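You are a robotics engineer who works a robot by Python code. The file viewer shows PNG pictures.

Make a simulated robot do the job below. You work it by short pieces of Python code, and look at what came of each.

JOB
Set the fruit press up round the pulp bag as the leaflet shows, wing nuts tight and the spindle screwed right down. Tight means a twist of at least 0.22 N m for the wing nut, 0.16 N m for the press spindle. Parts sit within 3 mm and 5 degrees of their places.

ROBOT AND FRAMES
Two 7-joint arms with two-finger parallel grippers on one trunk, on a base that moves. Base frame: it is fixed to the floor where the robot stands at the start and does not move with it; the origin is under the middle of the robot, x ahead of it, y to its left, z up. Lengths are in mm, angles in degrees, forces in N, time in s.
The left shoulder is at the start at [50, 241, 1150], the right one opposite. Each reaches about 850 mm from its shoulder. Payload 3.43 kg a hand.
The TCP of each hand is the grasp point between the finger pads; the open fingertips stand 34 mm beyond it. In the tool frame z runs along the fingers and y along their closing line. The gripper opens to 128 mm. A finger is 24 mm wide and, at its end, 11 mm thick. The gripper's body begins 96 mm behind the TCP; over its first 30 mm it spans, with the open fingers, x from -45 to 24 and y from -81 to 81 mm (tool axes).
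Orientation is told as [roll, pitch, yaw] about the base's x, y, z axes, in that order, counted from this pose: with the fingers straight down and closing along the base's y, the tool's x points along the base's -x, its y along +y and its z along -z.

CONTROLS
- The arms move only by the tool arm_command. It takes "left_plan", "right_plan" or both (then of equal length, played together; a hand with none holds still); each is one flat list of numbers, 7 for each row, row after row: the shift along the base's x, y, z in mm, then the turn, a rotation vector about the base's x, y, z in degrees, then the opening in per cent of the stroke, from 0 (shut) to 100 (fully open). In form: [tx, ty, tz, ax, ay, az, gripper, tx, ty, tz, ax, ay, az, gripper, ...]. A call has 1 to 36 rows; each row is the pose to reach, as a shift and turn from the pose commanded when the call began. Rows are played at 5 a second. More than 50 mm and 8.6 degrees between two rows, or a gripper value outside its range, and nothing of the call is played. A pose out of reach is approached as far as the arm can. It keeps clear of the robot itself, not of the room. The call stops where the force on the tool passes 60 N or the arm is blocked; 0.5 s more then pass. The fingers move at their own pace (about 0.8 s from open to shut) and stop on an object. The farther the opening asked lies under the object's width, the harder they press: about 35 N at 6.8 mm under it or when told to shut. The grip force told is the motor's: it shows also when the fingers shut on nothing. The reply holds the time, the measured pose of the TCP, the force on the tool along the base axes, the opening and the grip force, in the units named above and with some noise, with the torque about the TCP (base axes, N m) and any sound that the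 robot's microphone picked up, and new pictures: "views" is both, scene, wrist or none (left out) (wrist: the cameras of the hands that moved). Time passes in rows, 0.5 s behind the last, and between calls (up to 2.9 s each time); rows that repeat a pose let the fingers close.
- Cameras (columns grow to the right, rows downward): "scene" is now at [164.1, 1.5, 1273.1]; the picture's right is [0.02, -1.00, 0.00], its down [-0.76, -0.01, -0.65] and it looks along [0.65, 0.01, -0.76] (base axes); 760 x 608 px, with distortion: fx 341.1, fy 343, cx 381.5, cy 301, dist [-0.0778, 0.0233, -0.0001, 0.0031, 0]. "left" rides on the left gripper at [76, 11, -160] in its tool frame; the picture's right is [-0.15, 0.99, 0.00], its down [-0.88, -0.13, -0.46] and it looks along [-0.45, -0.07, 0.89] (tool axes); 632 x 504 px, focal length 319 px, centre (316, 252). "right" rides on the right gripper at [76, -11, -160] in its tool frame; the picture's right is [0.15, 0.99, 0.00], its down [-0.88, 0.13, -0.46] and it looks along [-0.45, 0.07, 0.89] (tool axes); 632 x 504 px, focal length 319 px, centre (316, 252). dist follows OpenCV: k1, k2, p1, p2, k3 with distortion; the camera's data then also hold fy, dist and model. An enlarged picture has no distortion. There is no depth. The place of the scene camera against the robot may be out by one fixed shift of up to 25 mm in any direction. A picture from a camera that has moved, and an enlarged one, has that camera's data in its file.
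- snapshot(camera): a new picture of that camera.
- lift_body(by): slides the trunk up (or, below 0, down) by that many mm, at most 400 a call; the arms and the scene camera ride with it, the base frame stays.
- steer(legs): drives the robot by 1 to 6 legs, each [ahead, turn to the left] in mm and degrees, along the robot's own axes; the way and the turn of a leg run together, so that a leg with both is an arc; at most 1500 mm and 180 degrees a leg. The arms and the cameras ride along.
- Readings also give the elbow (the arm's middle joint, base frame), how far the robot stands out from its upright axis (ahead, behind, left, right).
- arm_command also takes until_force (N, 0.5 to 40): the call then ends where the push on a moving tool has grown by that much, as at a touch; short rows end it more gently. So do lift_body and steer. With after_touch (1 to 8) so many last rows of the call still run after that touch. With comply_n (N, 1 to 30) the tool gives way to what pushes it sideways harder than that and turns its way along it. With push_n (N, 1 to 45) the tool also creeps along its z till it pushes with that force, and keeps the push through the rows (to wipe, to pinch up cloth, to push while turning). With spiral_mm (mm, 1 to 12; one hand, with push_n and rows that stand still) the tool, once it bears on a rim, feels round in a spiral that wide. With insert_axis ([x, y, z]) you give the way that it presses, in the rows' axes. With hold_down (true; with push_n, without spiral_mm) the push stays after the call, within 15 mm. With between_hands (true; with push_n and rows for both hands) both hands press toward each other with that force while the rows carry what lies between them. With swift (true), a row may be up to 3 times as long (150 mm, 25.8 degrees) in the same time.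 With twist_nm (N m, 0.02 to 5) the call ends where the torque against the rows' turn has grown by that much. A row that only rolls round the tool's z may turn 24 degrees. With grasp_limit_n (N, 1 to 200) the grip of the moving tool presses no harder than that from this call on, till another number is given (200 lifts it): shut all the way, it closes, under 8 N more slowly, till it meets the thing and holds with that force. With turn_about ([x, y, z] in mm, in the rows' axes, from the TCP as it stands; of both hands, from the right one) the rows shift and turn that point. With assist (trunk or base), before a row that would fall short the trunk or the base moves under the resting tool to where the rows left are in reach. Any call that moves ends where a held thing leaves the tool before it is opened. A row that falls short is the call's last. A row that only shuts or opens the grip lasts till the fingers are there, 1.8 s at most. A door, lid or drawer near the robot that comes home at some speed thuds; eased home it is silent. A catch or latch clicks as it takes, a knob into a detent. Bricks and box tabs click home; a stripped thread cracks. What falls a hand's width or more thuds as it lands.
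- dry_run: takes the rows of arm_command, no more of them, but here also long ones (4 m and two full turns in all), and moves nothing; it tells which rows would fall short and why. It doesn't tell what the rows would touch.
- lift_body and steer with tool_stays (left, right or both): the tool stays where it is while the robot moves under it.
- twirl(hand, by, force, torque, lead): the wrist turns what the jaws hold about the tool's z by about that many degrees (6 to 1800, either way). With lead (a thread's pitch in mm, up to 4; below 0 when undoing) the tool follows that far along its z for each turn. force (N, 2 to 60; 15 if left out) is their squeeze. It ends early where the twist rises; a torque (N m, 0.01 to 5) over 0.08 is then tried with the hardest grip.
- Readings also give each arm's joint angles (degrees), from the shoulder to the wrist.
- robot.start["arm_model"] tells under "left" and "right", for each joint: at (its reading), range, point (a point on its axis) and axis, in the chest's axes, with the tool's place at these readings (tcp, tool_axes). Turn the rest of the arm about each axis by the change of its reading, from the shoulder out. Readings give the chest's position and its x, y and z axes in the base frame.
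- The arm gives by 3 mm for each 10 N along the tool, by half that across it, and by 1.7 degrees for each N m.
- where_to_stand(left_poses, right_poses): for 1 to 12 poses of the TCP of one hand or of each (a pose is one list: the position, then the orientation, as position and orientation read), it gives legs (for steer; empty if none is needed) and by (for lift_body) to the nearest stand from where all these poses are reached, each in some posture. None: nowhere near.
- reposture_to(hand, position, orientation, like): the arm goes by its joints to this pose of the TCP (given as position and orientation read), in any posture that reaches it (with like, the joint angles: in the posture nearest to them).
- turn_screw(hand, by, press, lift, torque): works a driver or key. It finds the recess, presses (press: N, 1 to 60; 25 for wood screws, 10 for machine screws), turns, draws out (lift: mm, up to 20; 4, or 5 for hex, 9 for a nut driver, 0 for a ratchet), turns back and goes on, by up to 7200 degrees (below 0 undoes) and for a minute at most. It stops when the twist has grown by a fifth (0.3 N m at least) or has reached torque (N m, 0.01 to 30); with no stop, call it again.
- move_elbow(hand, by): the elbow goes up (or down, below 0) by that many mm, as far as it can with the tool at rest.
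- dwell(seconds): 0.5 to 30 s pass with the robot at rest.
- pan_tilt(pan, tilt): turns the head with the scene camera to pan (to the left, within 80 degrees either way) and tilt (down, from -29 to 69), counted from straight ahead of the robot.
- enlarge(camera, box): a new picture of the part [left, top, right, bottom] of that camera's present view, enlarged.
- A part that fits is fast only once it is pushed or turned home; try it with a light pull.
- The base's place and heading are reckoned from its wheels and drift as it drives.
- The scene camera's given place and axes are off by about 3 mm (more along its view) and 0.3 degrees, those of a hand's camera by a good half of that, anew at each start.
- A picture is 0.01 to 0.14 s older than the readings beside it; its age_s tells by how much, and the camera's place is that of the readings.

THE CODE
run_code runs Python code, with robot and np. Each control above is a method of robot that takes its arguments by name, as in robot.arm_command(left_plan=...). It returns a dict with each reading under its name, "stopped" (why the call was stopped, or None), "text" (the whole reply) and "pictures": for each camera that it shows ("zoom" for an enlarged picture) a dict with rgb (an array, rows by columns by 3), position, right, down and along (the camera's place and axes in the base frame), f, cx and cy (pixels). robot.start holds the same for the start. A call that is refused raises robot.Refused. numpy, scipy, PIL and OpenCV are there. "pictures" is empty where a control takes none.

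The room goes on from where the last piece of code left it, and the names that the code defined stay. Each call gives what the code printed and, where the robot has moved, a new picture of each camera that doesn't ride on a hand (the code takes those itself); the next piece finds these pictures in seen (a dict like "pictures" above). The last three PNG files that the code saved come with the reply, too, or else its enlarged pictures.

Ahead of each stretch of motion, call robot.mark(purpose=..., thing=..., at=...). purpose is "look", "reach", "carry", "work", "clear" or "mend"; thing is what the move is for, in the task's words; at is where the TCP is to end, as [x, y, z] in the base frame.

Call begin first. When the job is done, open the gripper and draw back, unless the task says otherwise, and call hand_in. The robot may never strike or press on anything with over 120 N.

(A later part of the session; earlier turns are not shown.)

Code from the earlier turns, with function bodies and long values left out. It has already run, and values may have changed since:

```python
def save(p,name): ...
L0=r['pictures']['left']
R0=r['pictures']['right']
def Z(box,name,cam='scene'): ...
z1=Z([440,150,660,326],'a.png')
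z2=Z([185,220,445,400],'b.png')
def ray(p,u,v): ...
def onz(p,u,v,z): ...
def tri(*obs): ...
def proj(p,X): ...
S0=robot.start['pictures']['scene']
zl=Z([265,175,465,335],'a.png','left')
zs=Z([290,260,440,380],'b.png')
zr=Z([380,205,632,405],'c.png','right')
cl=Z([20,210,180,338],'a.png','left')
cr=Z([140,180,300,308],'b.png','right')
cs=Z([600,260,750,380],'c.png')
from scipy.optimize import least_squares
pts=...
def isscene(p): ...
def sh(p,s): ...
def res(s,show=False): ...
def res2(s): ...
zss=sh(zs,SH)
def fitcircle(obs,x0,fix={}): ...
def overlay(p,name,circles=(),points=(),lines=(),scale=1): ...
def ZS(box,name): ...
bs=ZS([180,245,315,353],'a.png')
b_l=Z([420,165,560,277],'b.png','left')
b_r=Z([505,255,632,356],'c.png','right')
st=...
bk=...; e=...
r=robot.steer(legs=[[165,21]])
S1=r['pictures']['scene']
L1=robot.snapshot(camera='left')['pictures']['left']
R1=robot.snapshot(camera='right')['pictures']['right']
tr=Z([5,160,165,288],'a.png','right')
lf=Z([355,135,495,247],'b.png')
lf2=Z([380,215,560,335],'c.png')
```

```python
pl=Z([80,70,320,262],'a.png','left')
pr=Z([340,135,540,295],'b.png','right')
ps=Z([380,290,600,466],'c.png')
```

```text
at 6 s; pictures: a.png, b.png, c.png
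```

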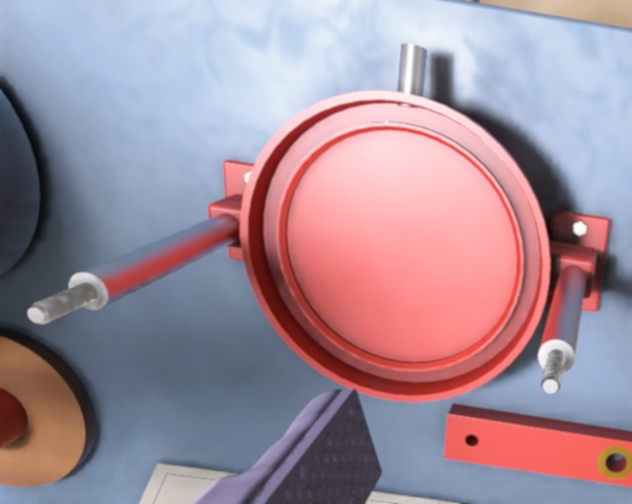

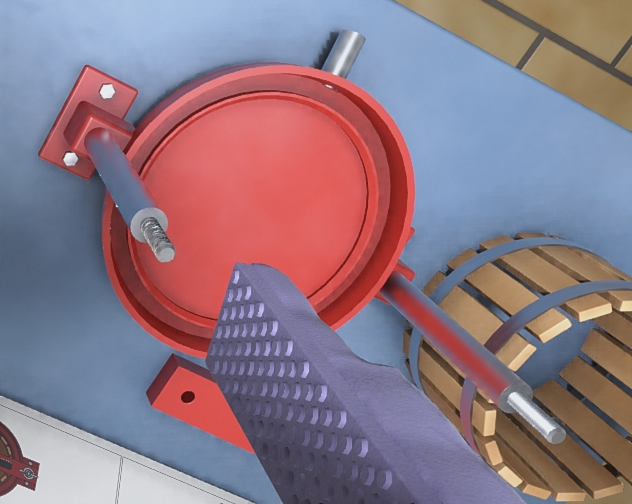

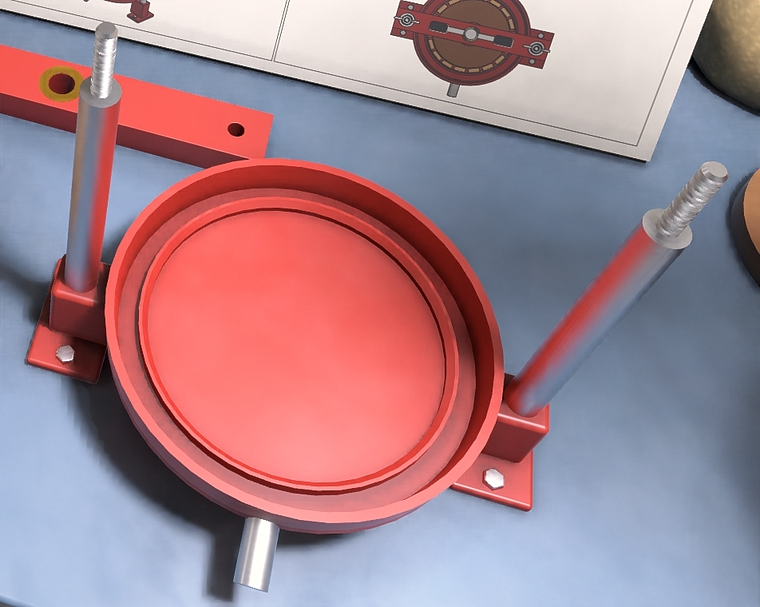

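```python
from scipy.spatial.transform import Rotation as Rot
def tag(p,cam,stand): p['cam']=cam; p['stand']=stand; return p
for p in (S0,z1,z2,zs,cs): tag(p,'scene',0)
for p in (L0,zl,cl,b_l): tag(p,'left',0)
for p in (R0,zr,cr,b_r): tag(p,'right',0)
for p in (S1,ps,lf,lf2): tag(p,'scene',1)
for p in (L1,pl): tag(p,'left',1)
for p in (R1,pr,tr): tag(p,'right',1)
STAND=1
def Z(box,name=None,cam='scene'):
    r=robot.enlarge(camera=cam,box=[float(x) for x in box]); p=r['pictures']['zoom']
    if name: save(p,name)
    return tag(p,cam,STAND)
def snap(cam,name=None):
    p=robot.snapshot(camera=cam)['pictures'][cam]
    if name: save(p,name)
    return tag(p,cam,STAND)
pts['postL']+=[(pl,550.5,386),(pr,558,436),(ps,106,30)]
pts['postR']+=[(pl,36,316),(pr,166,254),(ps,715,170)]
pts['shL']+=[(pl,556,356),(pr,516,398),(ps,100,92)]
pts['shR']=[(pl,89,291),(pr,149.5,225),(ps,667,228),(zl,65,424),(z2,703,106)]
pts['boltL']+=[(pl,580,229),(ps,64.5,353)]
pts['boltR']+=[(pr,107.5,91),(ps,494,478)]
pts['hole']+=[(pl,472,440),(pr,188,397),(ps,236,130)]
pts['barC']=[(pl,617,463),(ps,62,84)]
del pts['spout']
CAL={c:np.zeros(6) for c in ('scene','left','right')}
DR={0:np.zeros(3),1:np.zeros(3)}
def cal(p,CAL_=None,DR_=None):
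    c=(CAL_ or CAL)[p['cam']]
    A=np.array([p['right'],p['down'],p['along']],float).T
    q=dict(p); pos=np.array(p['position'],float)+A@c[:3]
    A2=A@Rot.from_rotvec(np.radians(c[3:])).as_matrix()
    d=(DR_ or DR).get(p['stand'],np.zeros(3))
    Rz=Rot.from_euler('z',d[2],degrees=True).as_matrix(); c0=np.array([557,45,0.])
    pos=Rz@(pos-c0)+c0+[d[0],d[1],0]; A2=Rz@A2
    q['position']=pos; q['right'],q['down'],q['along']=A2.T
    return q
def bundle(show=True,extra=None):
    global PT
    stands=[s for s in sorted({p['stand'] for o in pts.values() for p,_,_ in o}) if s!=STAND]
    def unpack(x):
        C={c:x[6*i:6*i+6] for i,c in enumerate(('scene','left','right'))}
        D={s:x[18+3*i:21+3*i] for i,s in enumerate(stands)}; D[STAND]=np.zeros(3)
        return C,D
    def rs(x,sho=False):
        C,D=unpack(x); out=[]; P={}
        cache={}
        for k,o in pts.items():
            o2=[]
            for p,u,v in o:
                if id(p) not in cache: cache[id(p)]=cal(p,C,D)
                o2.append((cache[id(p)],u,v))
            X,e=tri(*o2); P[k]=X
            if sho: print(k,X,np.array(e))
            for p,u,v in o2:
                oo,d=ray(p,u,v); out+=list(np.cross(X-oo,d)/0.4)
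        out+=list((P['postL']-P['shL'])[:2]/0.3)+list((P['postR']-P['shR'])[:2]/0.3)
        out+=[(P['postL']-P['postR'])[2]/0.3,(P['shL']-P['shR'])[2]/0.3,(P['boltL']-P['boltR'])[2]/0.3]
        out+=list(C['scene']/[15,15,15,.3,.3,.3])+list(C['left']/[1.5,1.5,2,.17,.17,.17])+list(C['right']/[1.5,1.5,2,.17,.17,.17])
        for s in stands: out+=list(D[s]/[10,10,2])
        if extra: out+=list(extra(C,D,P))
        return (np.array(out),P) if sho is not False else np.array(out)
    x0=np.concatenate([CAL[c] for c in ('scene','left','right')]+[DR.get(s,np.zeros(3)) for s in stands])
    f=least_squares(rs,x0); C,D=unpack(f.x); CAL.update(C); DR.update(D)
    _,PT=rs(f.x,1 if show else 0)
    print({k:np.round(v,2).tolist() for k,v in CAL.items()},{k:np.round(v,2).tolist() for k,v in DR.items()},f.cost)
bundle()
```

```text
cap [ 495.3 -471.5  771.6] [0.6 0.7 0.5]
lab1 [ 571.1 -480.7  810.3] [0.7 0.6 0.6]
lab2 [ 571.6 -480.7  869.6] [0.8 0.5 1. ]
boltL [529.1 137.3 751.8] [1.2 0.9 1.4 0.8]
boltR [536.6 -61.1 751.7] [0.6 1.6 0.7 1.4]
hole [679.3  87.8 761.8] [0.3 0.4 1.8 1.7 2.7]
postR [558.9 -59.3 964.4] [1.8 2.7 0.4 0.5 0.8]
postL [550.4 138.8 964.3] [1.3 1.  0.8 0.7 0.3]
shL [550.6 138.4 929.6] [0.3 1.3 1.4 0.9 1.  0.5]
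cornR [ 446.5 -630.9  740.8] [0. 0.]
shR [558.5 -59.3 929.1] [0.2 0.4 0.7 1.4 2.1]
barC [683.  188.1 752.9] [2.7 2.7]
{'scene': [-13.71, 14.43, 0.58, -0.4, 0.88, 0.33], 'left': [-2.69, -0.2, 2.3, -0.12, 0.13, -0.13], 'right': [2.58, 1.04, -1.69, 0.01, -0.06, -0.18]} {0: [1.9, -3.63, -0.27], 1: [0.0, 0.0, 0.0]} 237.6725561762387
at 6 s; pictures: none, as the robot has not moved
```

```python
for k,o in pts.items():
    for s in (0,1):
        o2=[x for x in o if x[0]['stand']==s and x[0]['cam']!='scene']
        if len(o2)==2: X,e=tri(*o2); print(k,s,X,np.array(e))
for k,o in pts.items():
    o2=[x for x in o if x[0]['cam']=='left']
    if len(o2)==2: X,e=tri(*o2); print(k,'LL',X,np.array(e))
    o2=[x for x in o if x[0]['cam']=='scene']
    if len(o2)==2: X,e=tri(*o2); print(k,'SS',X,np.array(e))
for p in (L1,pl,R1,pr,tr,S1,ps,S0,zs):
    print({k:(np.round(v,4).tolist() if isinstance(v,np.ndarray) else v) for k,v in p.items() if k!='rgb'})
```

```text
cap 0 [ 494.2 -469.6  770.9] [0.2 0.2]
lab1 0 [ 570.2 -478.7  809.5] [0.4 0.4]
lab2 0 [ 570.5 -478.9  869.2] [0.4 0.4]
hole 1 [682.2  90.  754.9] [1.5 1.5]
postR 1 [559.5 -61.3 961.5] [0.7 0.7]
postL 0 [552.  145.3 959.3] [0.3 0.3]
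postL 1 [552.4 141.2 959.2] [0.7 0.7]
shL 0 [554.3 146.9 920.9] [0.2 0.2]
shL 1 [552.1 141.  924. ] [1.2 1.2]
shR 1 [559.1 -60.8 925.6] [1. 1.]
boltL LL [526.2 141.1 752. ] [1.2 1.2]
boltL SS [545.7 137.4 759.3] [1.7 1.7]
boltR SS [552.3 -61.1 763.3] [1.3 1.3]
hole LL [673.3  92.1 767.8] [1.3 1.3]
hole SS [689.7  87.9 777.9] [1.9 1.9]
postR LL [555.  -55.7 968.6] [1. 1.]
postR SS [570.9 -58.8 978.2] [1. 1.]
postL LL [548.  142.1 966.2] [1.2 1.2]
shL LL [546.5 141.9 933.7] [1.3 1.3]
shL SS [564.  136.4 941.8] [1.1 1.1]
shR LL [554.5 -55.5 933. ] [1.1 1.1]
shR SS [572.4 -59.6 941.9] [1.3 1.3]
{'position': [425.6, 147.0, 1282.6], 'right': [-0.1827, 0.9832, -0.0003], 'down': [0.8755, 0.1629, 0.4549], 'along': [0.4473, 0.0828, -0.8905], 'f': 319.2, 'cx': 316.0, 'cy': 252.0, 'age_s': 0.02, 'cam': 'left', 'stand': 1}
{'position': [425.6, 147.0, 1282.6], 'right': [-0.1827, 0.9832, -0.0003], 'down': [0.8755, 0.1629, 0.4549], 'along': [0.4473, 0.0828, -0.8905], 'f': 837.8, 'cx': 620.5, 'cy': 477.8, 'age_s': 0.02, 'cam': 'left', 'stand': 1}
{'position': [476.7, -212.7, 1341.1], 'right': [-0.4578, 0.889, 0.0002], 'down': [0.7906, 0.407, 0.4575], 'along': [0.4067, 0.2096, -0.8892], 'f': 319.2, 'cx': 316.0, 'cy': 252.0, 'age_s': 0.027, 'cam': 'right', 'stand': 1}
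{'position': [476.7, -212.7, 1341.1], 'right': [-0.4578, 0.889, 0.0002], 'down': [0.7906, 0.407, 0.4575], 'along': [0.4067, 0.2096, -0.8892], 'f': 1005.4, 'cx': -74.6, 'cy': 368.6, 'age_s': 0.027, 'cam': 'right', 'stand': 1}
{'position': [476.7, -212.7, 1341.1], 'right': [-0.4578, 0.889, 0.0002], 'down': [0.7906, 0.407, 0.4575], 'along': [0.4067, 0.2096, -0.8892], 'f': 1256.7, 'cx': 1225.6, 'cy': 362.2, 'age_s': 0.027, 'cam': 'right', 'stand': 1}
{'position': [308.8, 80.5, 1273.1], 'right': [0.3387, -0.9409, 0.0], 'down': [-0.7124, -0.2565, -0.6533], 'along': [0.6147, 0.2213, -0.7571], 'f': 341.1, 'cx': 381.5, 'cy': 301.0, 'fy': 343.0, 'dist': [-0.0778, 0.0233, -0.0001, 0.0031, 0.0], 'model': 'radial', 'age_s': 0.018, 'cam': 'scene', 'stand': 1}
{'position': [308.8, 80.5, 1273.1], 'right': [0.3387, -0.9409, 0.0], 'down': [-0.7124, -0.2565, -0.6533], 'along': [0.6147, 0.2213, -0.7571], 'f': 1135.4, 'cx': 5.7, 'cy': 37.8, 'age_s': 0.018, 'cam': 'scene', 'stand': 1}
{'position': [164.1, 1.5, 1273.1], 'right': [0.0154, -0.9999, 0.0], 'down': [-0.757, -0.0117, -0.6533], 'along': [0.6532, 0.0101, -0.7571], 'f': 341.1, 'cx': 381.5, 'cy': 301.0, 'fy': 343.0, 'dist': [-0.0778, 0.0233, -0.0001, 0.0031, 0.0], 'model': 'radial', 'age_s': 0.023, 'cam': 'scene', 'stand': 0}
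{'position': [164.1, 1.5, 1273.1], 'right': [0.0154, -0.9999, 0.0], 'down': [-0.757, -0.0117, -0.6533], 'along': [0.6532, 0.0101, -0.7571], 'f': 1711.8, 'cx': 465.0, 'cy': 207.0, 'age_s': 0.023, 'cam': 'scene', 'stand': 0}
at 6 s; pictures: none, as the robot has not moved
```

```python
CAL={c:np.zeros(7) for c in ('scene','left','right')}; CAL['w']=np.zeros(3)
DR={0:np.zeros(3),1:np.zeros(3)}
def cal(p,CAL_=None,DR_=None):
    C=(CAL_ or CAL); c=C[p['cam']]
    A=np.array([p['right'],p['down'],p['along']],float).T
    q=dict(p); pos=np.array(p['position'],float)+A@c[:3]
    if p['cam']=='scene': pos=pos+C['w']
    A2=A@Rot.from_rotvec(np.radians(c[3:6])).as_matrix()
    d=(DR_ or DR).get(p['stand'],np.zeros(3))
    Rz=Rot.from_euler('z',d[2],degrees=True).as_matrix(); c0=np.array([557,45,0.])
    pos=Rz@(pos-c0)+c0+[d[0],d[1],0]; A2=Rz@A2
    q['position']=pos; q['right'],q['down'],q['along']=A2.T
    q['f']=p['f']*(1+c[6]/100)
    if 'fy' in p: q['fy']=p['fy']*(1+c[6]/100)
    return q
def bundle(show=True,extra=None,sw=15,sc=15,sf=0.5):
    global PT
    stands=[s for s in sorted({p['stand'] for o in pts.values() for p,_,_ in o}) if s!=STAND]
    def unpack(x):
        C={c:x[7*i:7*i+7] for i,c in enumerate(('scene','left','right'))}; C['w']=x[21:24]
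        D={s:x[24+3*i:27+3*i] for i,s in enumerate(stands)}; D[STAND]=np.zeros(3)
        return C,D
    def rs(x,sho=False):
        C,D=unpack(x); out=[]; P={}
        cache={}
        for k,o in pts.items():
            o2=[]
            for p,u,v in o:
                if id(p) not in cache: cache[id(p)]=cal(p,C,D)
                o2.append((cache[id(p)],u,v))
            X,e=tri(*o2); P[k]=X
            if sho: print(k,X,np.array(e))
            for p,u,v in o2:
                oo,d=ray(p,u,v); out+=list(np.cross(X-oo,d)/0.4)
        out+=list((P['postL']-P['shL'])[:2]/0.3)+list((P['postR']-P['shR'])[:2]/0.3)
        out+=[(P['postL']-P['postR'])[2]/0.3,(P['shL']-P['shR'])[2]/0.3,(P['boltL']-P['boltR'])[2]/0.3]
        out+=list(C['scene']/[sc,sc,sc,.3,.3,.3,sf])+list(C['left']/[1.5,1.5,2,.17,.17,.17,sf])+list(C['right']/[1.5,1.5,2,.17,.17,.17,sf])+list(C['w']/sw)
        for s in stands: out+=list(D[s]/[10,10,2])
        if extra: out+=list(extra(C,D,P))
        return (np.array(out),P) if sho is not False else np.array(out)
    x0=np.concatenate([CAL[c] for c in ('scene','left','right','w')]+[DR.get(s,np.zeros(3)) for s in stands])
    f=least_squares(rs,x0); C,D=unpack(f.x); CAL.update(C); DR.update(D)
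    _,PT=rs(f.x,1 if show else 0)
    print({k:np.round(v,2).tolist() for k,v in CAL.items()},{k:np.round(v,2).tolist() for k,v in DR.items()},f.cost)
bundle(False,sw=15,sc=3,sf=0.01)
bundle(False,sw=0.01,sc=15,sf=1)
bundle(True,sw=15,sc=15,sf=0.5)
```

```text
{'scene': [3.77, 0.11, 0.34, -0.08, 0.16, 0.15, 0.0], 'left': [0.32, -0.13, 2.23, -0.05, 0.0, -0.03, -0.0], 'right': [0.76, 0.21, -2.39, 0.03, -0.09, -0.13, -0.0], 'w': [-21.18, 9.24, -8.27]} {0: [-0.01, -3.6, -0.27], 1: [0.0, 0.0, 0.0]} 34.382519071375256
{'scene': [-12.79, 14.69, 4.67, -0.41, 0.82, 0.34, -0.77], 'left': [-2.48, -0.16, 0.61, -0.12, 0.08, -0.14, 0.49], 'right': [2.27, 0.91, -0.14, 0.01, -0.14, -0.18, -0.38], 'w': [-0.0, 0.0, -0.0]} {0: [1.71, -3.77, -0.31], 1: [0.0, 0.0, 0.0]} 232.35114808411325
cap [ 493.9 -475.5  768.2] [0.4 0.3 0.3]
lab1 [ 570.5 -484.9  807.1] [0.2 0.3 0.1]
lab2 [ 570.8 -484.9  867.1] [0.1 0.1 0.1]
boltL [529.7 140.2 743.7] [0.7 0.5 0.4 0.5]
boltR [537.7 -61.7 743.6] [0.2 0.2 0.1 0. ]
hole [681.9  90.1 755.4] [0.1 0.3 0.9 1.  0.1]
postR [559.5 -60.6 961.2] [0.3 0.4 0.3 0.2 0.2]
postL [551.2 140.9 961.2] [0.7 0.9 0.2 0.4 0.1]
shL [551.4 140.6 925.6] [0.6 0.6 0.7 0.5 0.6 0.4]
cornR [ 445.8 -636.6  736.3] [0.3 0.3]
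shR [559.2 -60.5 925.4] [0.3 0.3 0.4 0.3 0.2]
barC [679.8 190.9 756. ] [0.4 0.4]
{'scene': [5.34, 3.15, 1.59, -0.05, 0.14, 0.15, 0.27], 'left': [-0.4, 0.02, 1.68, -0.04, 0.02, -0.04, -0.12], 'right': [0.56, 0.16, -1.64, 0.02, -0.1, -0.12, -0.37], 'w': [-21.55, 10.15, -3.26]} {0: [0.33, -3.69, -0.26], 1: [0.0, 0.0, 0.0]} 32.17152321896565
at 6 s; pictures: none, as the robot has not moved
```

```python
import functools
bundle=functools.partial(bundle,sw=15,sc=3,sf=0.1)
bundle(True)
gl=Z([0,185,190,337],'a.png','left')
gr=Z([165,185,325,313],'b.png','right')
gs=Z([580,250,760,400],'c.png')
```

```text
cap [ 493.9 -474.9  767.3] [0.4 0.3 0.3]
lab1 [ 570.5 -484.3  806.2] [0.2 0.3 0.1]
lab2 [ 570.9 -484.4  866.1] [0.1 0.1 0. ]
boltL [530.  140.9 742.4] [0.7 0.5 0.3 0.4]
boltR [538.  -61.2 742.4] [0.2 0.2 0.2 0.1]
hole [682.4  90.6 754. ] [0.1 0.3 0.9 1.  0.2]
postR [559.8 -60.  960.1] [0.2 0.4 0.4 0.2 0.3]
postL [551.4 141.6 960.1] [0.7 1.  0.3 0.4 0.1]
shL [551.7 141.3 924.4] [0.6 0.7 0.8 0.5 0.6 0.4]
cornR [ 445.6 -635.8  735.6] [0.3 0.3]
shR [559.4 -60.  924.2] [0.3 0.3 0.4 0.3 0.1]
barC [680.6 191.6 754. ] [0.5 0.5]
{'scene': [3.77, 0.2, 0.25, -0.08, 0.16, 0.15, 0.03], 'left': [0.33, -0.11, 2.21, -0.04, 0.01, -0.03, -0.01], 'right': [0.76, 0.22, -2.33, 0.03, -0.09, -0.12, -0.03], 'w': [-21.2, 9.27, -8.08]} {0: [-0.02, -3.62, -0.27], 1: [0.0, 0.0, 0.0]} 34.27971849939507
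at 6 s; pictures: a.png, b.png, c.png
```

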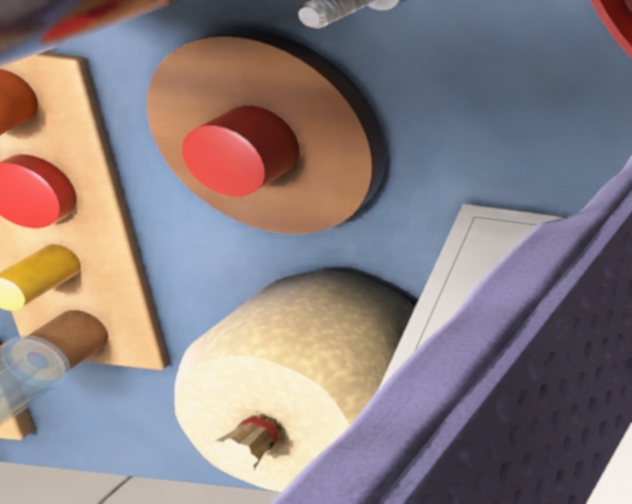

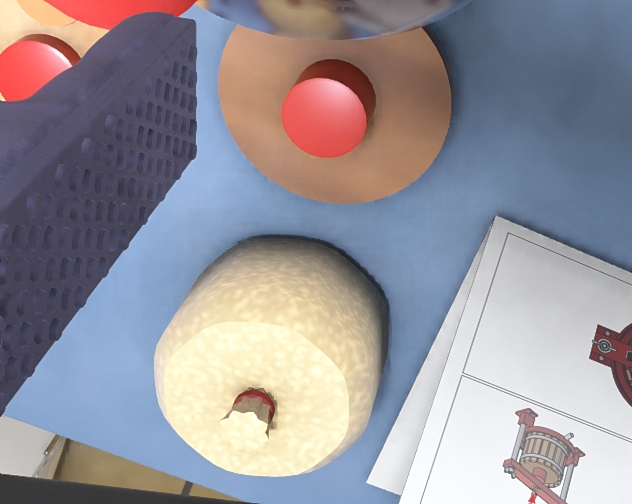

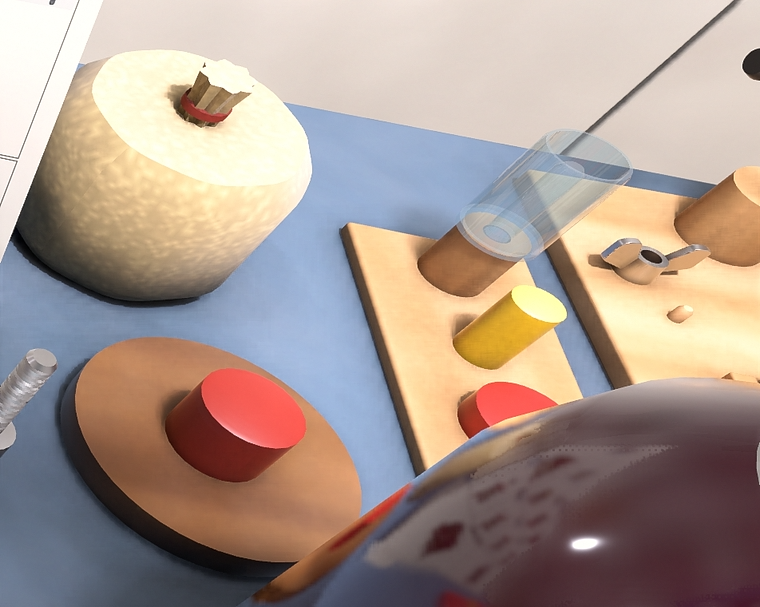

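```python
pts['boss']=[(gl,224,160),(gr,324,118),(gs,254,408)]
pts['peg']=[(gs,686,311),(tr,441,263)]
pts['leaf']=[(gl,463,205),(gr,497,216),(ps,649,160)]
pts['brd']=[(gl,163,368),(gs,347,223)]
bundle(True)
def T3(*o): return tri(*[(cal(p),u,v) for p,u,v in o])
def OZ(p,u,v,z): return onz(cal(p),u,v,z)
def FC(obs,x0,fix={}): return fitcircle([(cal(p),l) for p,l in obs],x0,fix)
print('knot',T3((gl,240,452),(gr,244,426),(gs,226,77)))
print('plate',FC([(gl,[(147,100),(225,37),(372,165),(295,232)]),(gr,[(219,88),(451,100),(342,203)]),(gs,[(76,390),(150,338),(361,492),(285,562)])],[730,-224,745,57]))
print('boss',FC([(gl,[(182,152),(265,168),(232,196),(212,123)]),(gr,[(282,116),(366,120),(325,158),(323,78)]),(gs,[(202,392),(306,424),(236,368),(272,448)])],[730,-224,770,20]))
print('bagtop',FC([(gr,[(165,395),(255,321),(349,400),(255,475)]),(gs,[(93,85),(150,50),(240,185),(305,150)])],[866,-212,815,45]))
for n,(u,v,z) in dict(w1=(270,183,742),w2=(310,258,742),n1=(370,166,755),n2=(443,316,755),sp=(182,446,880),hold=(304,362,785),c1=(216,26,740),c2=(541,150,740),c3=(195,327,740)).items(): print(n,OZ(tr,u,v,z))
print('n2',T3((gs,653,258),(tr,443,316)))
```

```text
cap [ 494.  -475.3  766.7] [0.7 0.6 0.3]
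lab1 [ 570.6 -484.7  805.6] [0.5 0.6 0.1]
lab2 [ 571.  -484.8  865.6] [0.4 0.3 0.1]
boltL [530.3 140.9 742.3] [0.7 0.5 0.3 0.4]
boltR [538.1 -61.1 742.3] [0.3 0.2 0.1 0.1]
hole [682.7  90.6 753.9] [0.1 0.2 0.8 0.9 0.3]
postR [560. -60. 960.] [0.2 0.4 0.4 0.2 0.3]
postL [551.6 141.6 960.1] [0.6 0.9 0.2 0.4 0.1]
shL [551.9 141.3 924.4] [0.6 0.7 0.8 0.5 0.6 0.4]
cornR [ 445.2 -636.1  735.2] [0.4 0.4]
shR [559.6 -59.9 924.1] [0.2 0.2 0.3 0.2 0.2]
barC [681.3 191.7 753.5] [0.5 0.5]
boss [ 723.2 -231.5  778.8] [0.9 0.7 0.3]
peg [ 880.4 -456.   750.3] [0.1 0.1]
leaf [ 749.7 -131.   740.3] [0.6 0.5 0.2]
brd [ 894.3 -316.   745.1] [0.2 0.2]
{'scene': [3.38, 0.36, 0.12, -0.08, 0.18, 0.17, 0.02], 'left': [0.14, -0.21, 2.3, -0.08, 0.03, -0.06, 0.0], 'right': [0.82, 0.39, -2.37, 0.05, -0.11, -0.1, -0.04], 'w': [-20.67, 9.17, -8.22]} {0: [-0.11, -3.58, -0.3], 1: [0.0, 0.0, 0.0]} 43.095345332547
knot (array([ 861.4, -204.8,  841. ]), [1.4967713025290579, 0.4469490892199501, 1.4809249996513547])
plate (array([ 723.4, -231.6,  749.3,   57.5]), array([ 0.3,  0.1,  0.2, -1.2,  0.2, -0.2,  0.9,  0.1, -0.1, -0.1, -0.4]))
boss (array([ 723.4, -231.3,  779. ,   20.3]), array([ 0. ,  0.2, -0.7,  1.6, -0. , -0.6,  0.7, -0.7, -0.3, -0.2,  0.4,
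       -0.4]))
bagtop (array([ 861.2, -204.3,  818.5,   45.6]), array([-0. ,  0.3,  0.1,  0.4, -0. , -0.4, -0.3,  0. ]))
w1 [ 881.4 -544.7  742. ]
w2 [ 914.5 -520.2  742. ]
n1 [ 841.  -495.4  755. ]
n2 [ 907.  -447.1  755. ]
sp [ 930.  -484.4  880. ]
hold [ 943.  -491.8  785. ]
c1 [ 812.5 -580.3  740. ]
c2 [ 802.7 -428.4  740. ]
c3 [ 985.5 -569.4  740. ]
n2 (array([ 907.1, -446.8,  755.3]), [0.32364267600773583, 0.3236426760079939])
at 6 s; pictures: none, as the robot has not moved
```

```python
kl=Z([240,125,440,285],'a.png','left')
ks=Z([280,280,470,410],'b.png')
wr=Z([55,180,125,236],'c.png','right')
```

```text
at 6 s; pictures: a.png, b.png, c.png
```

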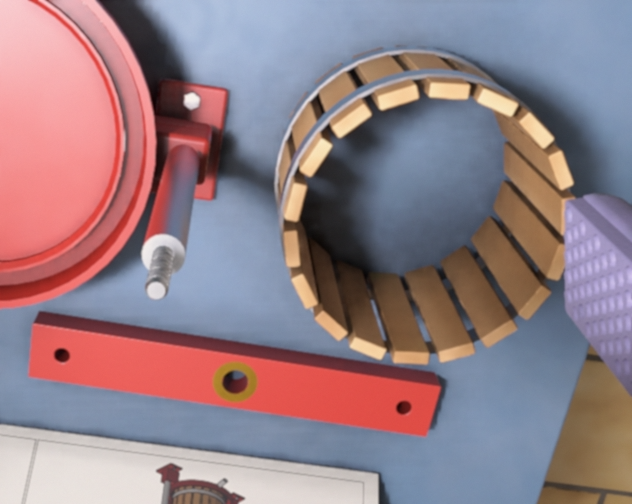

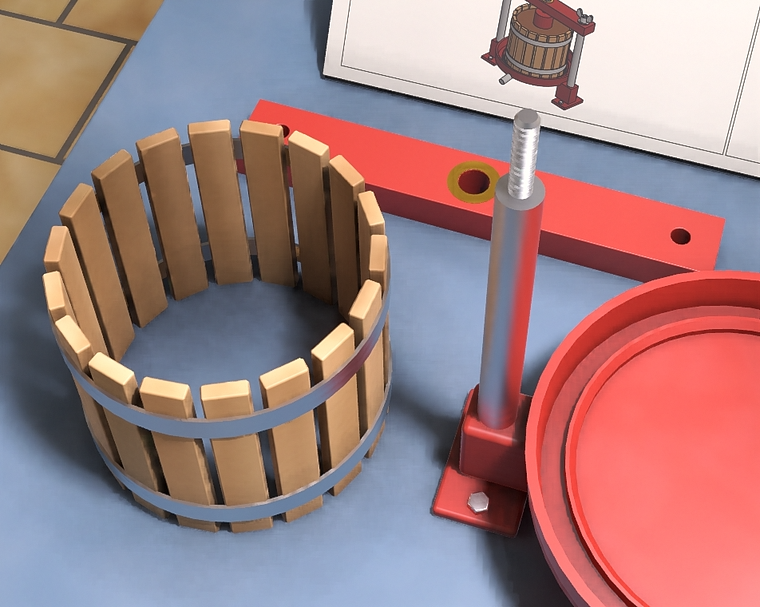

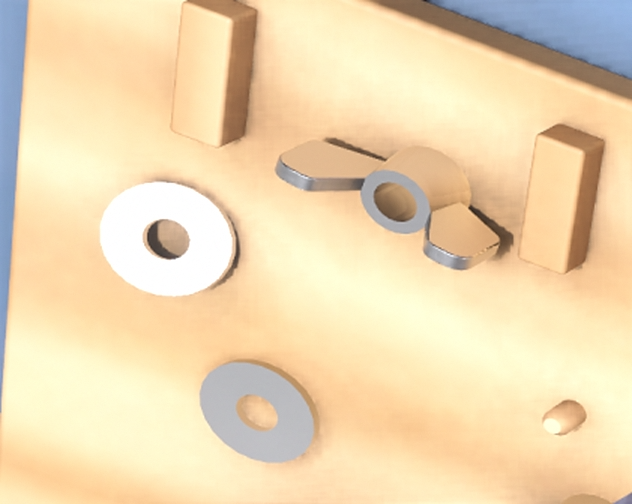

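```python
stl=[(447,89),(395,96),(351,119),(316,156),(295,201),(292,248),(304,290),(331,325),(368,348),(411,357),(456,353),(499,334),(533,302),(560,167),(535,129),(496,101)]
sts=[(225,389),(284,372),(332,341),(365,299),(378,253),(371,208),(346,169),(308,143),(261,128),(209,127),(157,140),(111,164),(78,202),(57,247),(55,295),(73,339),(112,371),(165,389)]
bk,e=FC([(kl,stl),(ks,sts),(bs,st)],[548,258,845,62]);print(bk,e)
print(sorted(round(float(np.degrees(np.arctan2(*(OZ(ks,u,v,bk[2])-bk[:3])[[1,0]]))),1) for u,v in sts))
print(sorted(round(float(np.degrees(np.arctan2(*(OZ(kl,u,v,bk[2])-bk[:3])[[1,0]]))),1) for u,v in stl))
PC=(PT['postL']+PT['postR']+PT['shL']+PT['shR'])/4; print(PC)
C=[[PC[0],PC[1],794,88],[PC[0],PC[1],780,72],[PC[0],PC[1],780,68],[PC[0],PC[1],776,68]]
overlay(cal(ps),'a.png',circles=C); overlay(cal(pr),'b.png',circles=C)
overlay(cal(ks),'c.png',circles=[[bk[0],bk[1],bk[2],bk[3]+3],[bk[0],bk[1],bk[2],bk[3]-3],[bk[0],bk[1],735,bk[3]+3],[bk[0],bk[1],bk[2]-16,bk[3]+5],[bk[0],bk[1],bk[2]-28,bk[3]+5]])
```

```text
Traceback (most recent call last):
  File "code21", line 4, in <module>
    bk,e=FC([(kl,stl),(ks,sts),(bs,st)],[548,258,845,62]);print(bk,e)
         ~~^^^^^^^^^^^^^^^^^^^^^^^^^^^^^^^^^^^^^^^^^^^^^^
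  File "code19", line 9, in FC
    def FC(obs,x0,fix={}): return fitcircle([(cal(p),l) for p,l in obs],x0,fix)
                                              ~~~^^^
  File "code17", line 5, in cal
    C=(CAL_ or CAL); c=C[p['cam']]
                         ~^^^^^^^
KeyError: 'cam'
at 6 s; pictures: none, as the robot has not moved
```

```python
bk,e=FC([(kl,stl),(ks,sts)],[548,258,845,62]);print(bk,e)
print(sorted(round(float(np.degrees(np.arctan2(*(OZ(ks,u,v,bk[2])-bk[:3])[[1,0]]))),1) for u,v in sts))
print(sorted(round(float(np.degrees(np.arctan2(*(OZ(kl,u,v,bk[2])-bk[:3])[[1,0]]))),1) for u,v in stl))
PC=(PT['postL']+PT['postR']+PT['shL']+PT['shR'])/4; print(PC)
C=[[PC[0],PC[1],794,88],[PC[0],PC[1],780,72],[PC[0],PC[1],780,68],[PC[0],PC[1],776,68]]
overlay(cal(ps),'a.png',circles=C); overlay(cal(pr),'b.png',circles=C)
overlay(cal(ks),'c.png',circles=[[bk[0],bk[1],bk[2],bk[3]+3],[bk[0],bk[1],bk[2],bk[3]-3],[bk[0],bk[1],735,bk[3]+3],[bk[0],bk[1],bk[2]-16,bk[3]+5],[bk[0],bk[1],bk[2]-28,bk[3]+5]])
```

```text
[546.7 255.  846.3  61.6] [ 0.3  0.4  0.2 -0.1 -0.  -0.4 -0.2 -0.2  0.   0.1  0.6  0.6 -0.3  0.3
 -0.1  0.1 -0.5 -0.6 -0.3 -0.1  0.1  0.1  0.4  0.   0.2 -0.  -0.3  0.3
 -1.2 -0.9 -0.1  0.9  0.5  0.1]
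[-172.0, -152.2, -132.0, -112.3, -92.3, -72.4, -52.2, -31.6, -12.2, 7.6, 27.6, 47.8, 67.5, 87.9, 108.9, 129.7, 149.4, 168.6]
[-171.8, -151.5, -132.6, -112.8, -92.5, -72.3, -52.6, -32.1, -12.0, 7.8, 27.6, 47.6, 67.3, 128.6, 148.0, 168.1]
[555.8  40.7 942.1]
at 6 s; pictures: a.png, b.png, c.png
```

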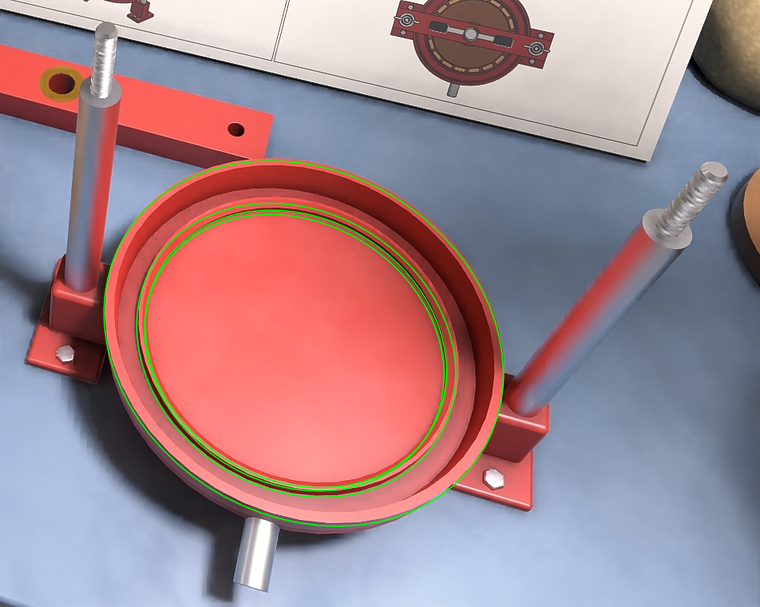

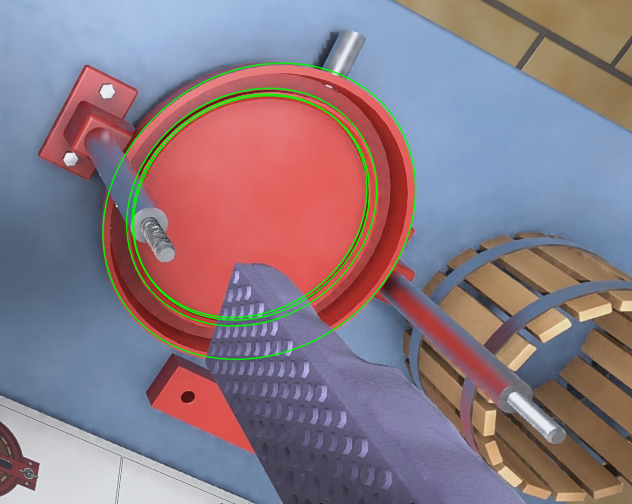

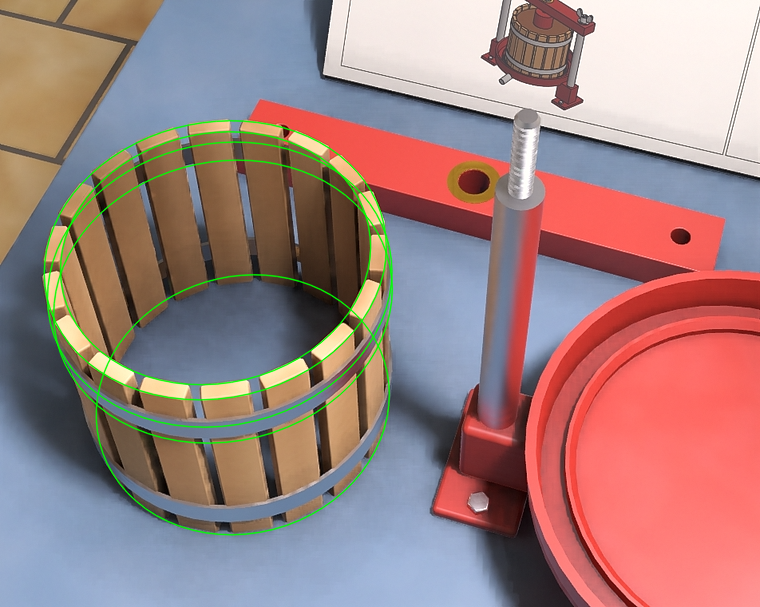

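```python
LAST=r
CMD={}
def RM(o): return Rot.from_euler('xyz',o,degrees=True)
def sync(h,r=None):
    r=r or LAST
    g=CMD[h]['g'] if h in CMD else 100.
    CMD[h]=dict(p=np.array(r[h+'_position'],float),o=np.array(r[h+'_orientation'],float),g=g)
sync('left');sync('right')
def show(r,hs=('left','right')):
    for h in hs:
        print(h,'p',r[h+'_position'],'o',r[h+'_orientation'],'F',r[h+'_contact_force'],'T',r[h+'_wrist_torque'],'w',r[h+'_gripper_width'],'gf',r[h+'_grasp_force'],'\n   q',r[h+'_joint angles'],'elb',r[h+'_elbow'])
    print('t',r['t'],'chest',r['chest position'],'stopped:',r['stopped'])
    known=('t:','left_','right_','trunk travel','robot x','stands out','chest ','head pan')
    for l in r['text'].split('\n'):
        if not l.startswith(known) or 'mean' in l: print('  >',l)
def W(p,yaw,mm,rp=(0,0)): return np.array([*p,rp[0],rp[1],yaw,mm/1.28],float)
def curve(h,wps,blend=60):
    c=CMD[h]; P=[np.array([*c['p'],*c['o'],c['g']])]+[np.array(w,float) for w in wps]
    def ln(a,b): return max(np.linalg.norm((a-b)[:3]),np.linalg.norm((a-b)[3:6])*5.8,1e-6)
    D=[P[0]]
    for i in range(1,len(P)-1):
        l0,l1=ln(P[i-1],P[i]),ln(P[i],P[i+1])
        bl=blend[i-1] if hasattr(blend,'__len__') else blend
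        a=P[i]+(P[i-1]-P[i])*min(bl/l0,.5); b=P[i]+(P[i+1]-P[i])*min(bl/l1,.5)
        for t in np.linspace(0,1,12): D.append((1-t)**2*a+2*t*(1-t)*P[i]+t*t*b)
    D.append(P[-1]); D=np.array(D)
    s=np.r_[0,np.cumsum([ln(D[i],D[i+1]) for i in range(len(D)-1)])]
    return D,s
def prof(n):
    v=np.ones(n); k=min(3,n//2)
    for i in range(k): v[i]=min(v[i],(i+1)/(k+0.7)); v[-1-i]=min(v[-1-i],(i+0.6)/(k+0.7))
    return np.cumsum(v)/v.sum()
def nrows(L,step):
    n=1
    while np.max(np.diff(np.r_[0,prof(n)]))*L>step: n+=1
    return n
def poses(h,wps,step=42,blend=60,n=None):
    D,s=curve(h,wps,blend); n=n or nrows(s[-1],step)
    return np.array([np.interp(prof(n)*s[-1],s,D[:,k]) for k in range(7)]).T
def rows(h,PS):
    c=CMD[h]; out=[]; prev=np.zeros(3)
    for q in PS:
        rv=(RM(q[3:6])*RM(c['o']).inv()).as_rotvec(degrees=True)
        n=np.linalg.norm(rv)
        if n>1:
            alt=rv*(1-360/n)
            if np.linalg.norm(alt-prev)<np.linalg.norm(rv-prev): rv=alt
        prev=rv
        out+=[*(q[:3]-c['p']),*rv,float(np.clip(q[6],0,100))]
    return [round(float(x),3) for x in out]
def play(plans,quiet=False,**kw):
    global LAST
    r=robot.arm_command(**{h+'_plan':rows(h,PS) for h,PS in plans.items()},**kw); LAST=r
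    for h,PS in plans.items():
        q=PS[-1]; CMD[h]=dict(p=np.array(q[:3]),o=np.array(q[3:6]),g=q[6])
        if r['stopped'] or any(k in kw for k in ('push_n','comply_n')): sync(h,r)
    for k,p in r['pictures'].items(): tag(p,k,STAND)
    if not quiet: show(r,tuple(plans))
    return r
def go(h,wps,step=42,blend=60,tail=(),**kw):
    PS=list(poses(h,wps,step,blend))
    for g in tail: q=PS[-1].copy(); q[6]=g/1.28; PS.append(q)
    return play({h:PS},**kw)
def dry(h,wps,step=42,blend=60):
    PS=poses(h,wps,step,blend); t=robot.dry_run(**{h+'_plan':rows(h,PS)})['text']; print(len(PS),'rows:',t)
a=np.radians(127.8); gB=np.array([bk[0]+62.3*np.cos(a),bk[1]+62.3*np.sin(a),838]); print(gB)
dry('left',[W([gB[0],gB[1],930],37.8,40),W(gB,37.8,40)])
fa=Z([490,275,552,325],'a.png')
```

```text
[508.5 304.3 838. ]
11 rows: every row is in reach
at 6 s; pictures: scene, a.png
```

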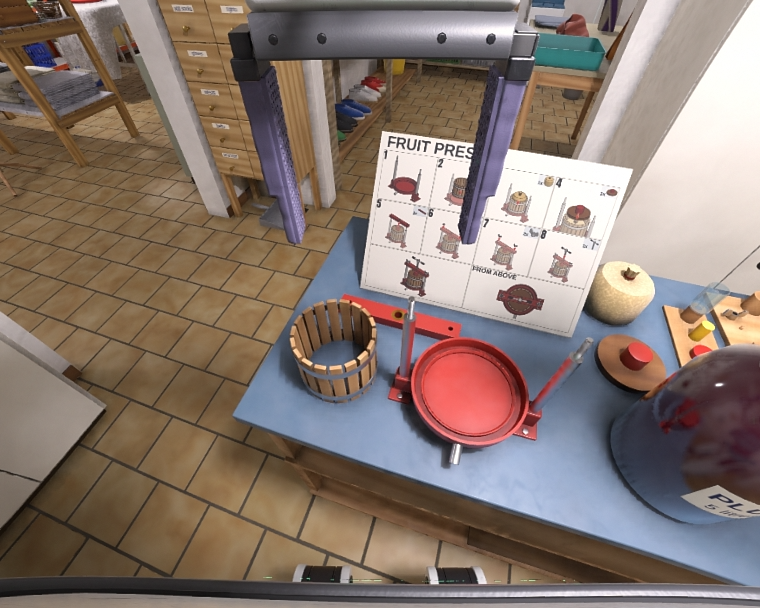

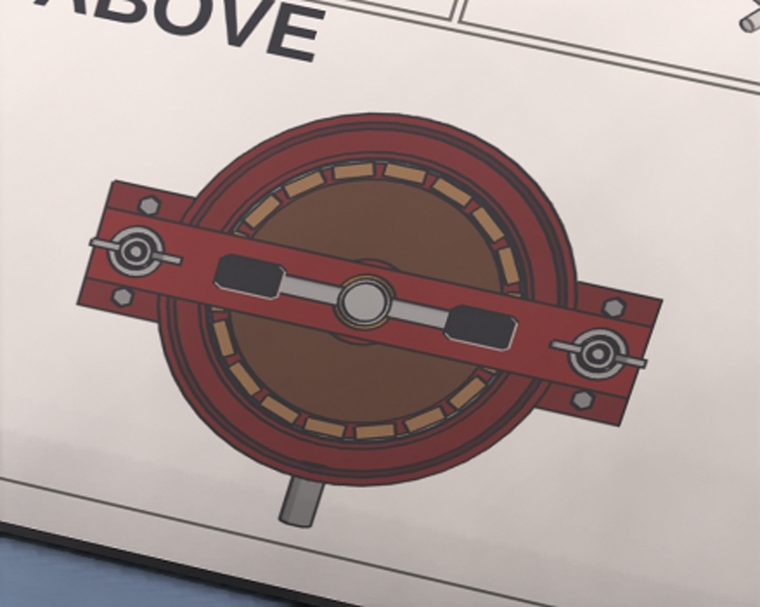

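```python
robot.mark(purpose='reach',thing='basket',at=gB.tolist())
r=go('left',[W([gB[0],gB[1],940],37.8,40),W(gB,37.8,40)],blend=45,tail=[0,0],views='wrist')
save(r['pictures']['left'],'a.png')
k2=Z([270,270,460,422],'b.png')
```

```text
left p [508.7, 304.6, 837.7] o [0.0, 0.1, 37.9] F [-0.1, -0.7, 0.4] T [0.08, -0.07, -0.04] w 8.5 gf 34.7 
   q [89.7, 37.9, -103.5, 107.3, -94.4, 77.0, -91.1] elb [309.2, 519.7, 1143.1]
t 9.8 chest [154.8, 25.5, 1147.7] stopped: None
  > left_mean force: [0.16, -0.43, 0.16]
  > right_mean force: [-0.18, 0.1, 0.16]
  > left joints allow a turn about the tool's z of: [80.0, -260.0]
  > stops so far: 1
at 10 s; pictures: scene, a.png, b.png
```

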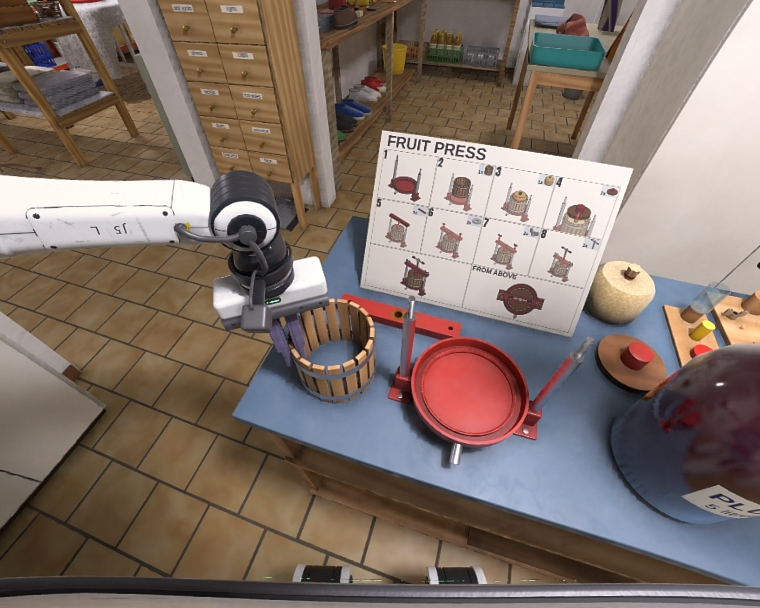

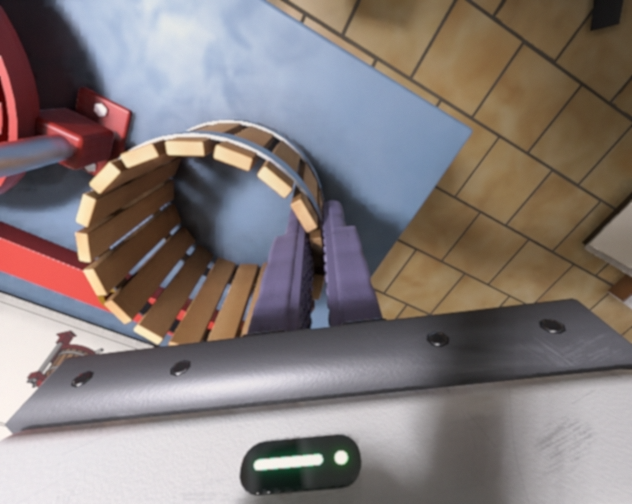

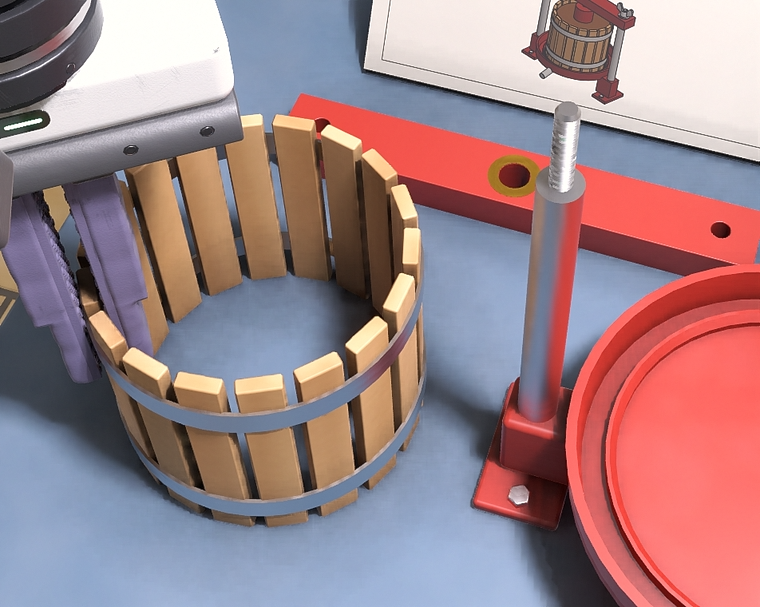

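```python
a=np.radians(122.3); pB=np.array([PC[0]+62.3*np.cos(a),PC[1]+62.3*np.sin(a),883]); print(pB)
robot.mark(purpose='carry',thing='basket',at=pB.tolist())
wp=[W([gB[0],gB[1],1092],37.8,0),W([pB[0],pB[1],1092],32.3,0),W([pB[0],pB[1],896],32.3,0)]
dry('left',wp)
r=go('left',wp,blend=[70,45],views='wrist')
Lb=r['pictures']['left']
k3=Z([390,290,560,460],'b.png')
k4=Z([360,140,500,260],'c.png','right')
save(Lb,'a.png')
```

```text
[522.5  93.4 883. ]
18 rows: every row is in reach
left p [522.9, 91.3, 896.5] o [0.3, 0.0, 32.2] F [-0.3, 0.7, -2.1] T [0.14, 0.07, -0.02] w 8.5 gf 34.8 
   q [98.5, 2.6, -101.5, 95.5, -82.3, 78.5, -75.4] elb [414.1, 363.3, 1192.3]
t 13.8 chest [155.0, 25.6, 1148.2] stopped: None
  > left joints allow a turn about the tool's z of: [90.0, -260.0]
  > stops so far: 1
at 14 s; pictures: scene, b.png, c.png, a.png
```

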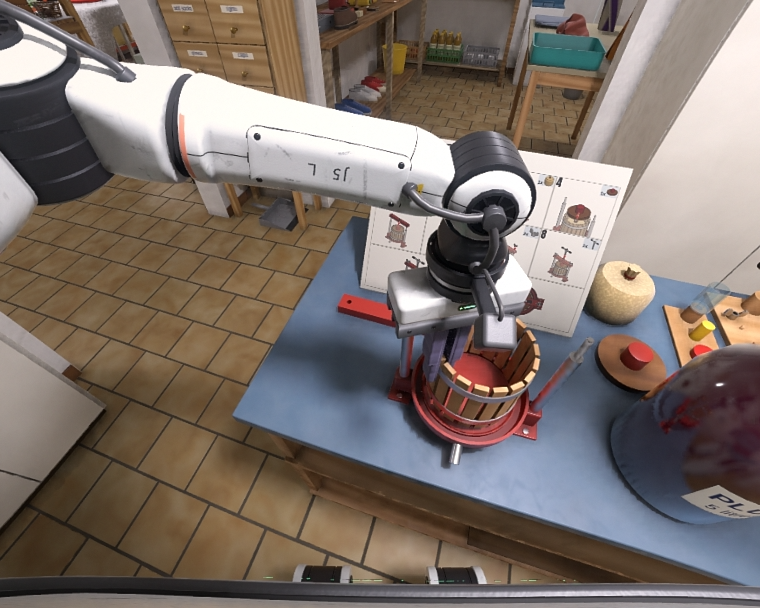

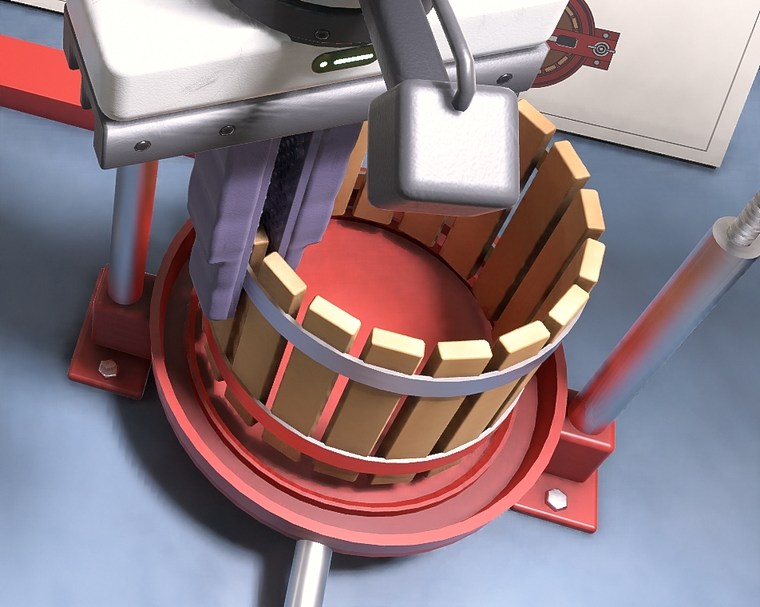

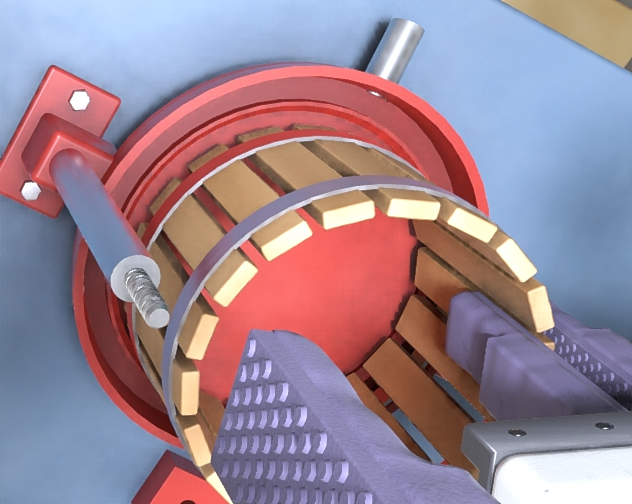

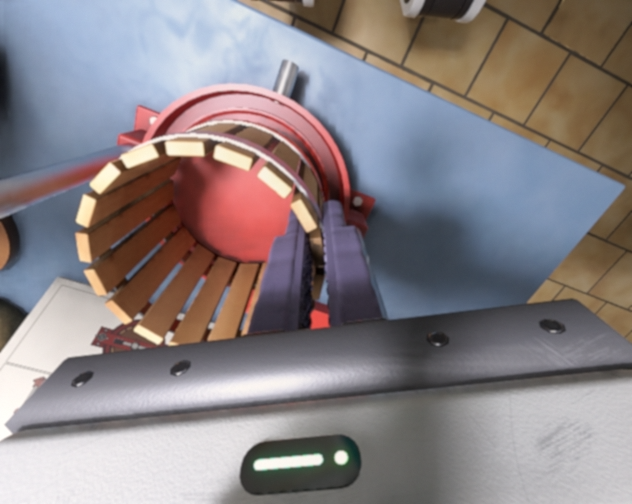

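```python
r=robot.snapshot(camera='left'); print(r.get('left_position'), r['pictures']['left']['position'], Lb['position']); print(r['text'][:300])
C=[[PC[0],PC[1],785,67],[PC[0],PC[1],794,64.6],[PC[0],PC[1],904,64.6]]
overlay(cal(k3),'a.png',circles=C,points=[PT['boltL'],PT['boltR'],PT['shR']]); overlay(cal(k4),'b.png',circles=C,points=[PT['postR'],PT['boltR'],PT['shR']])
print(FC([(k3,[(284,272),(334,314),(397,341),(464,349),(522,336),(568,304),(592,261),(592,210),(571,161)]),(k4,[(234,281),(284,238),(346,212),(411,208),(468,223),(514,256),(539,305),(202,332),(187,387)])],[556,41,904,61.6],{'r':61.6}))
```

```text
None [ 453.9   59.7 1058.2] [ 453.9   59.7 1058.2]
taken
(array([557.8,  39.7, 903. ,  61.6]), array([-0.1, -0.4, -0.6, -0.5, -0.6, -0.5, -0. , -0.2, -0.5,  0.4,  0.7,
        0.6,  0. ,  0.1,  0.8,  0.8,  0.2,  0.7]))
at 14 s; pictures: a.png, b.png
```

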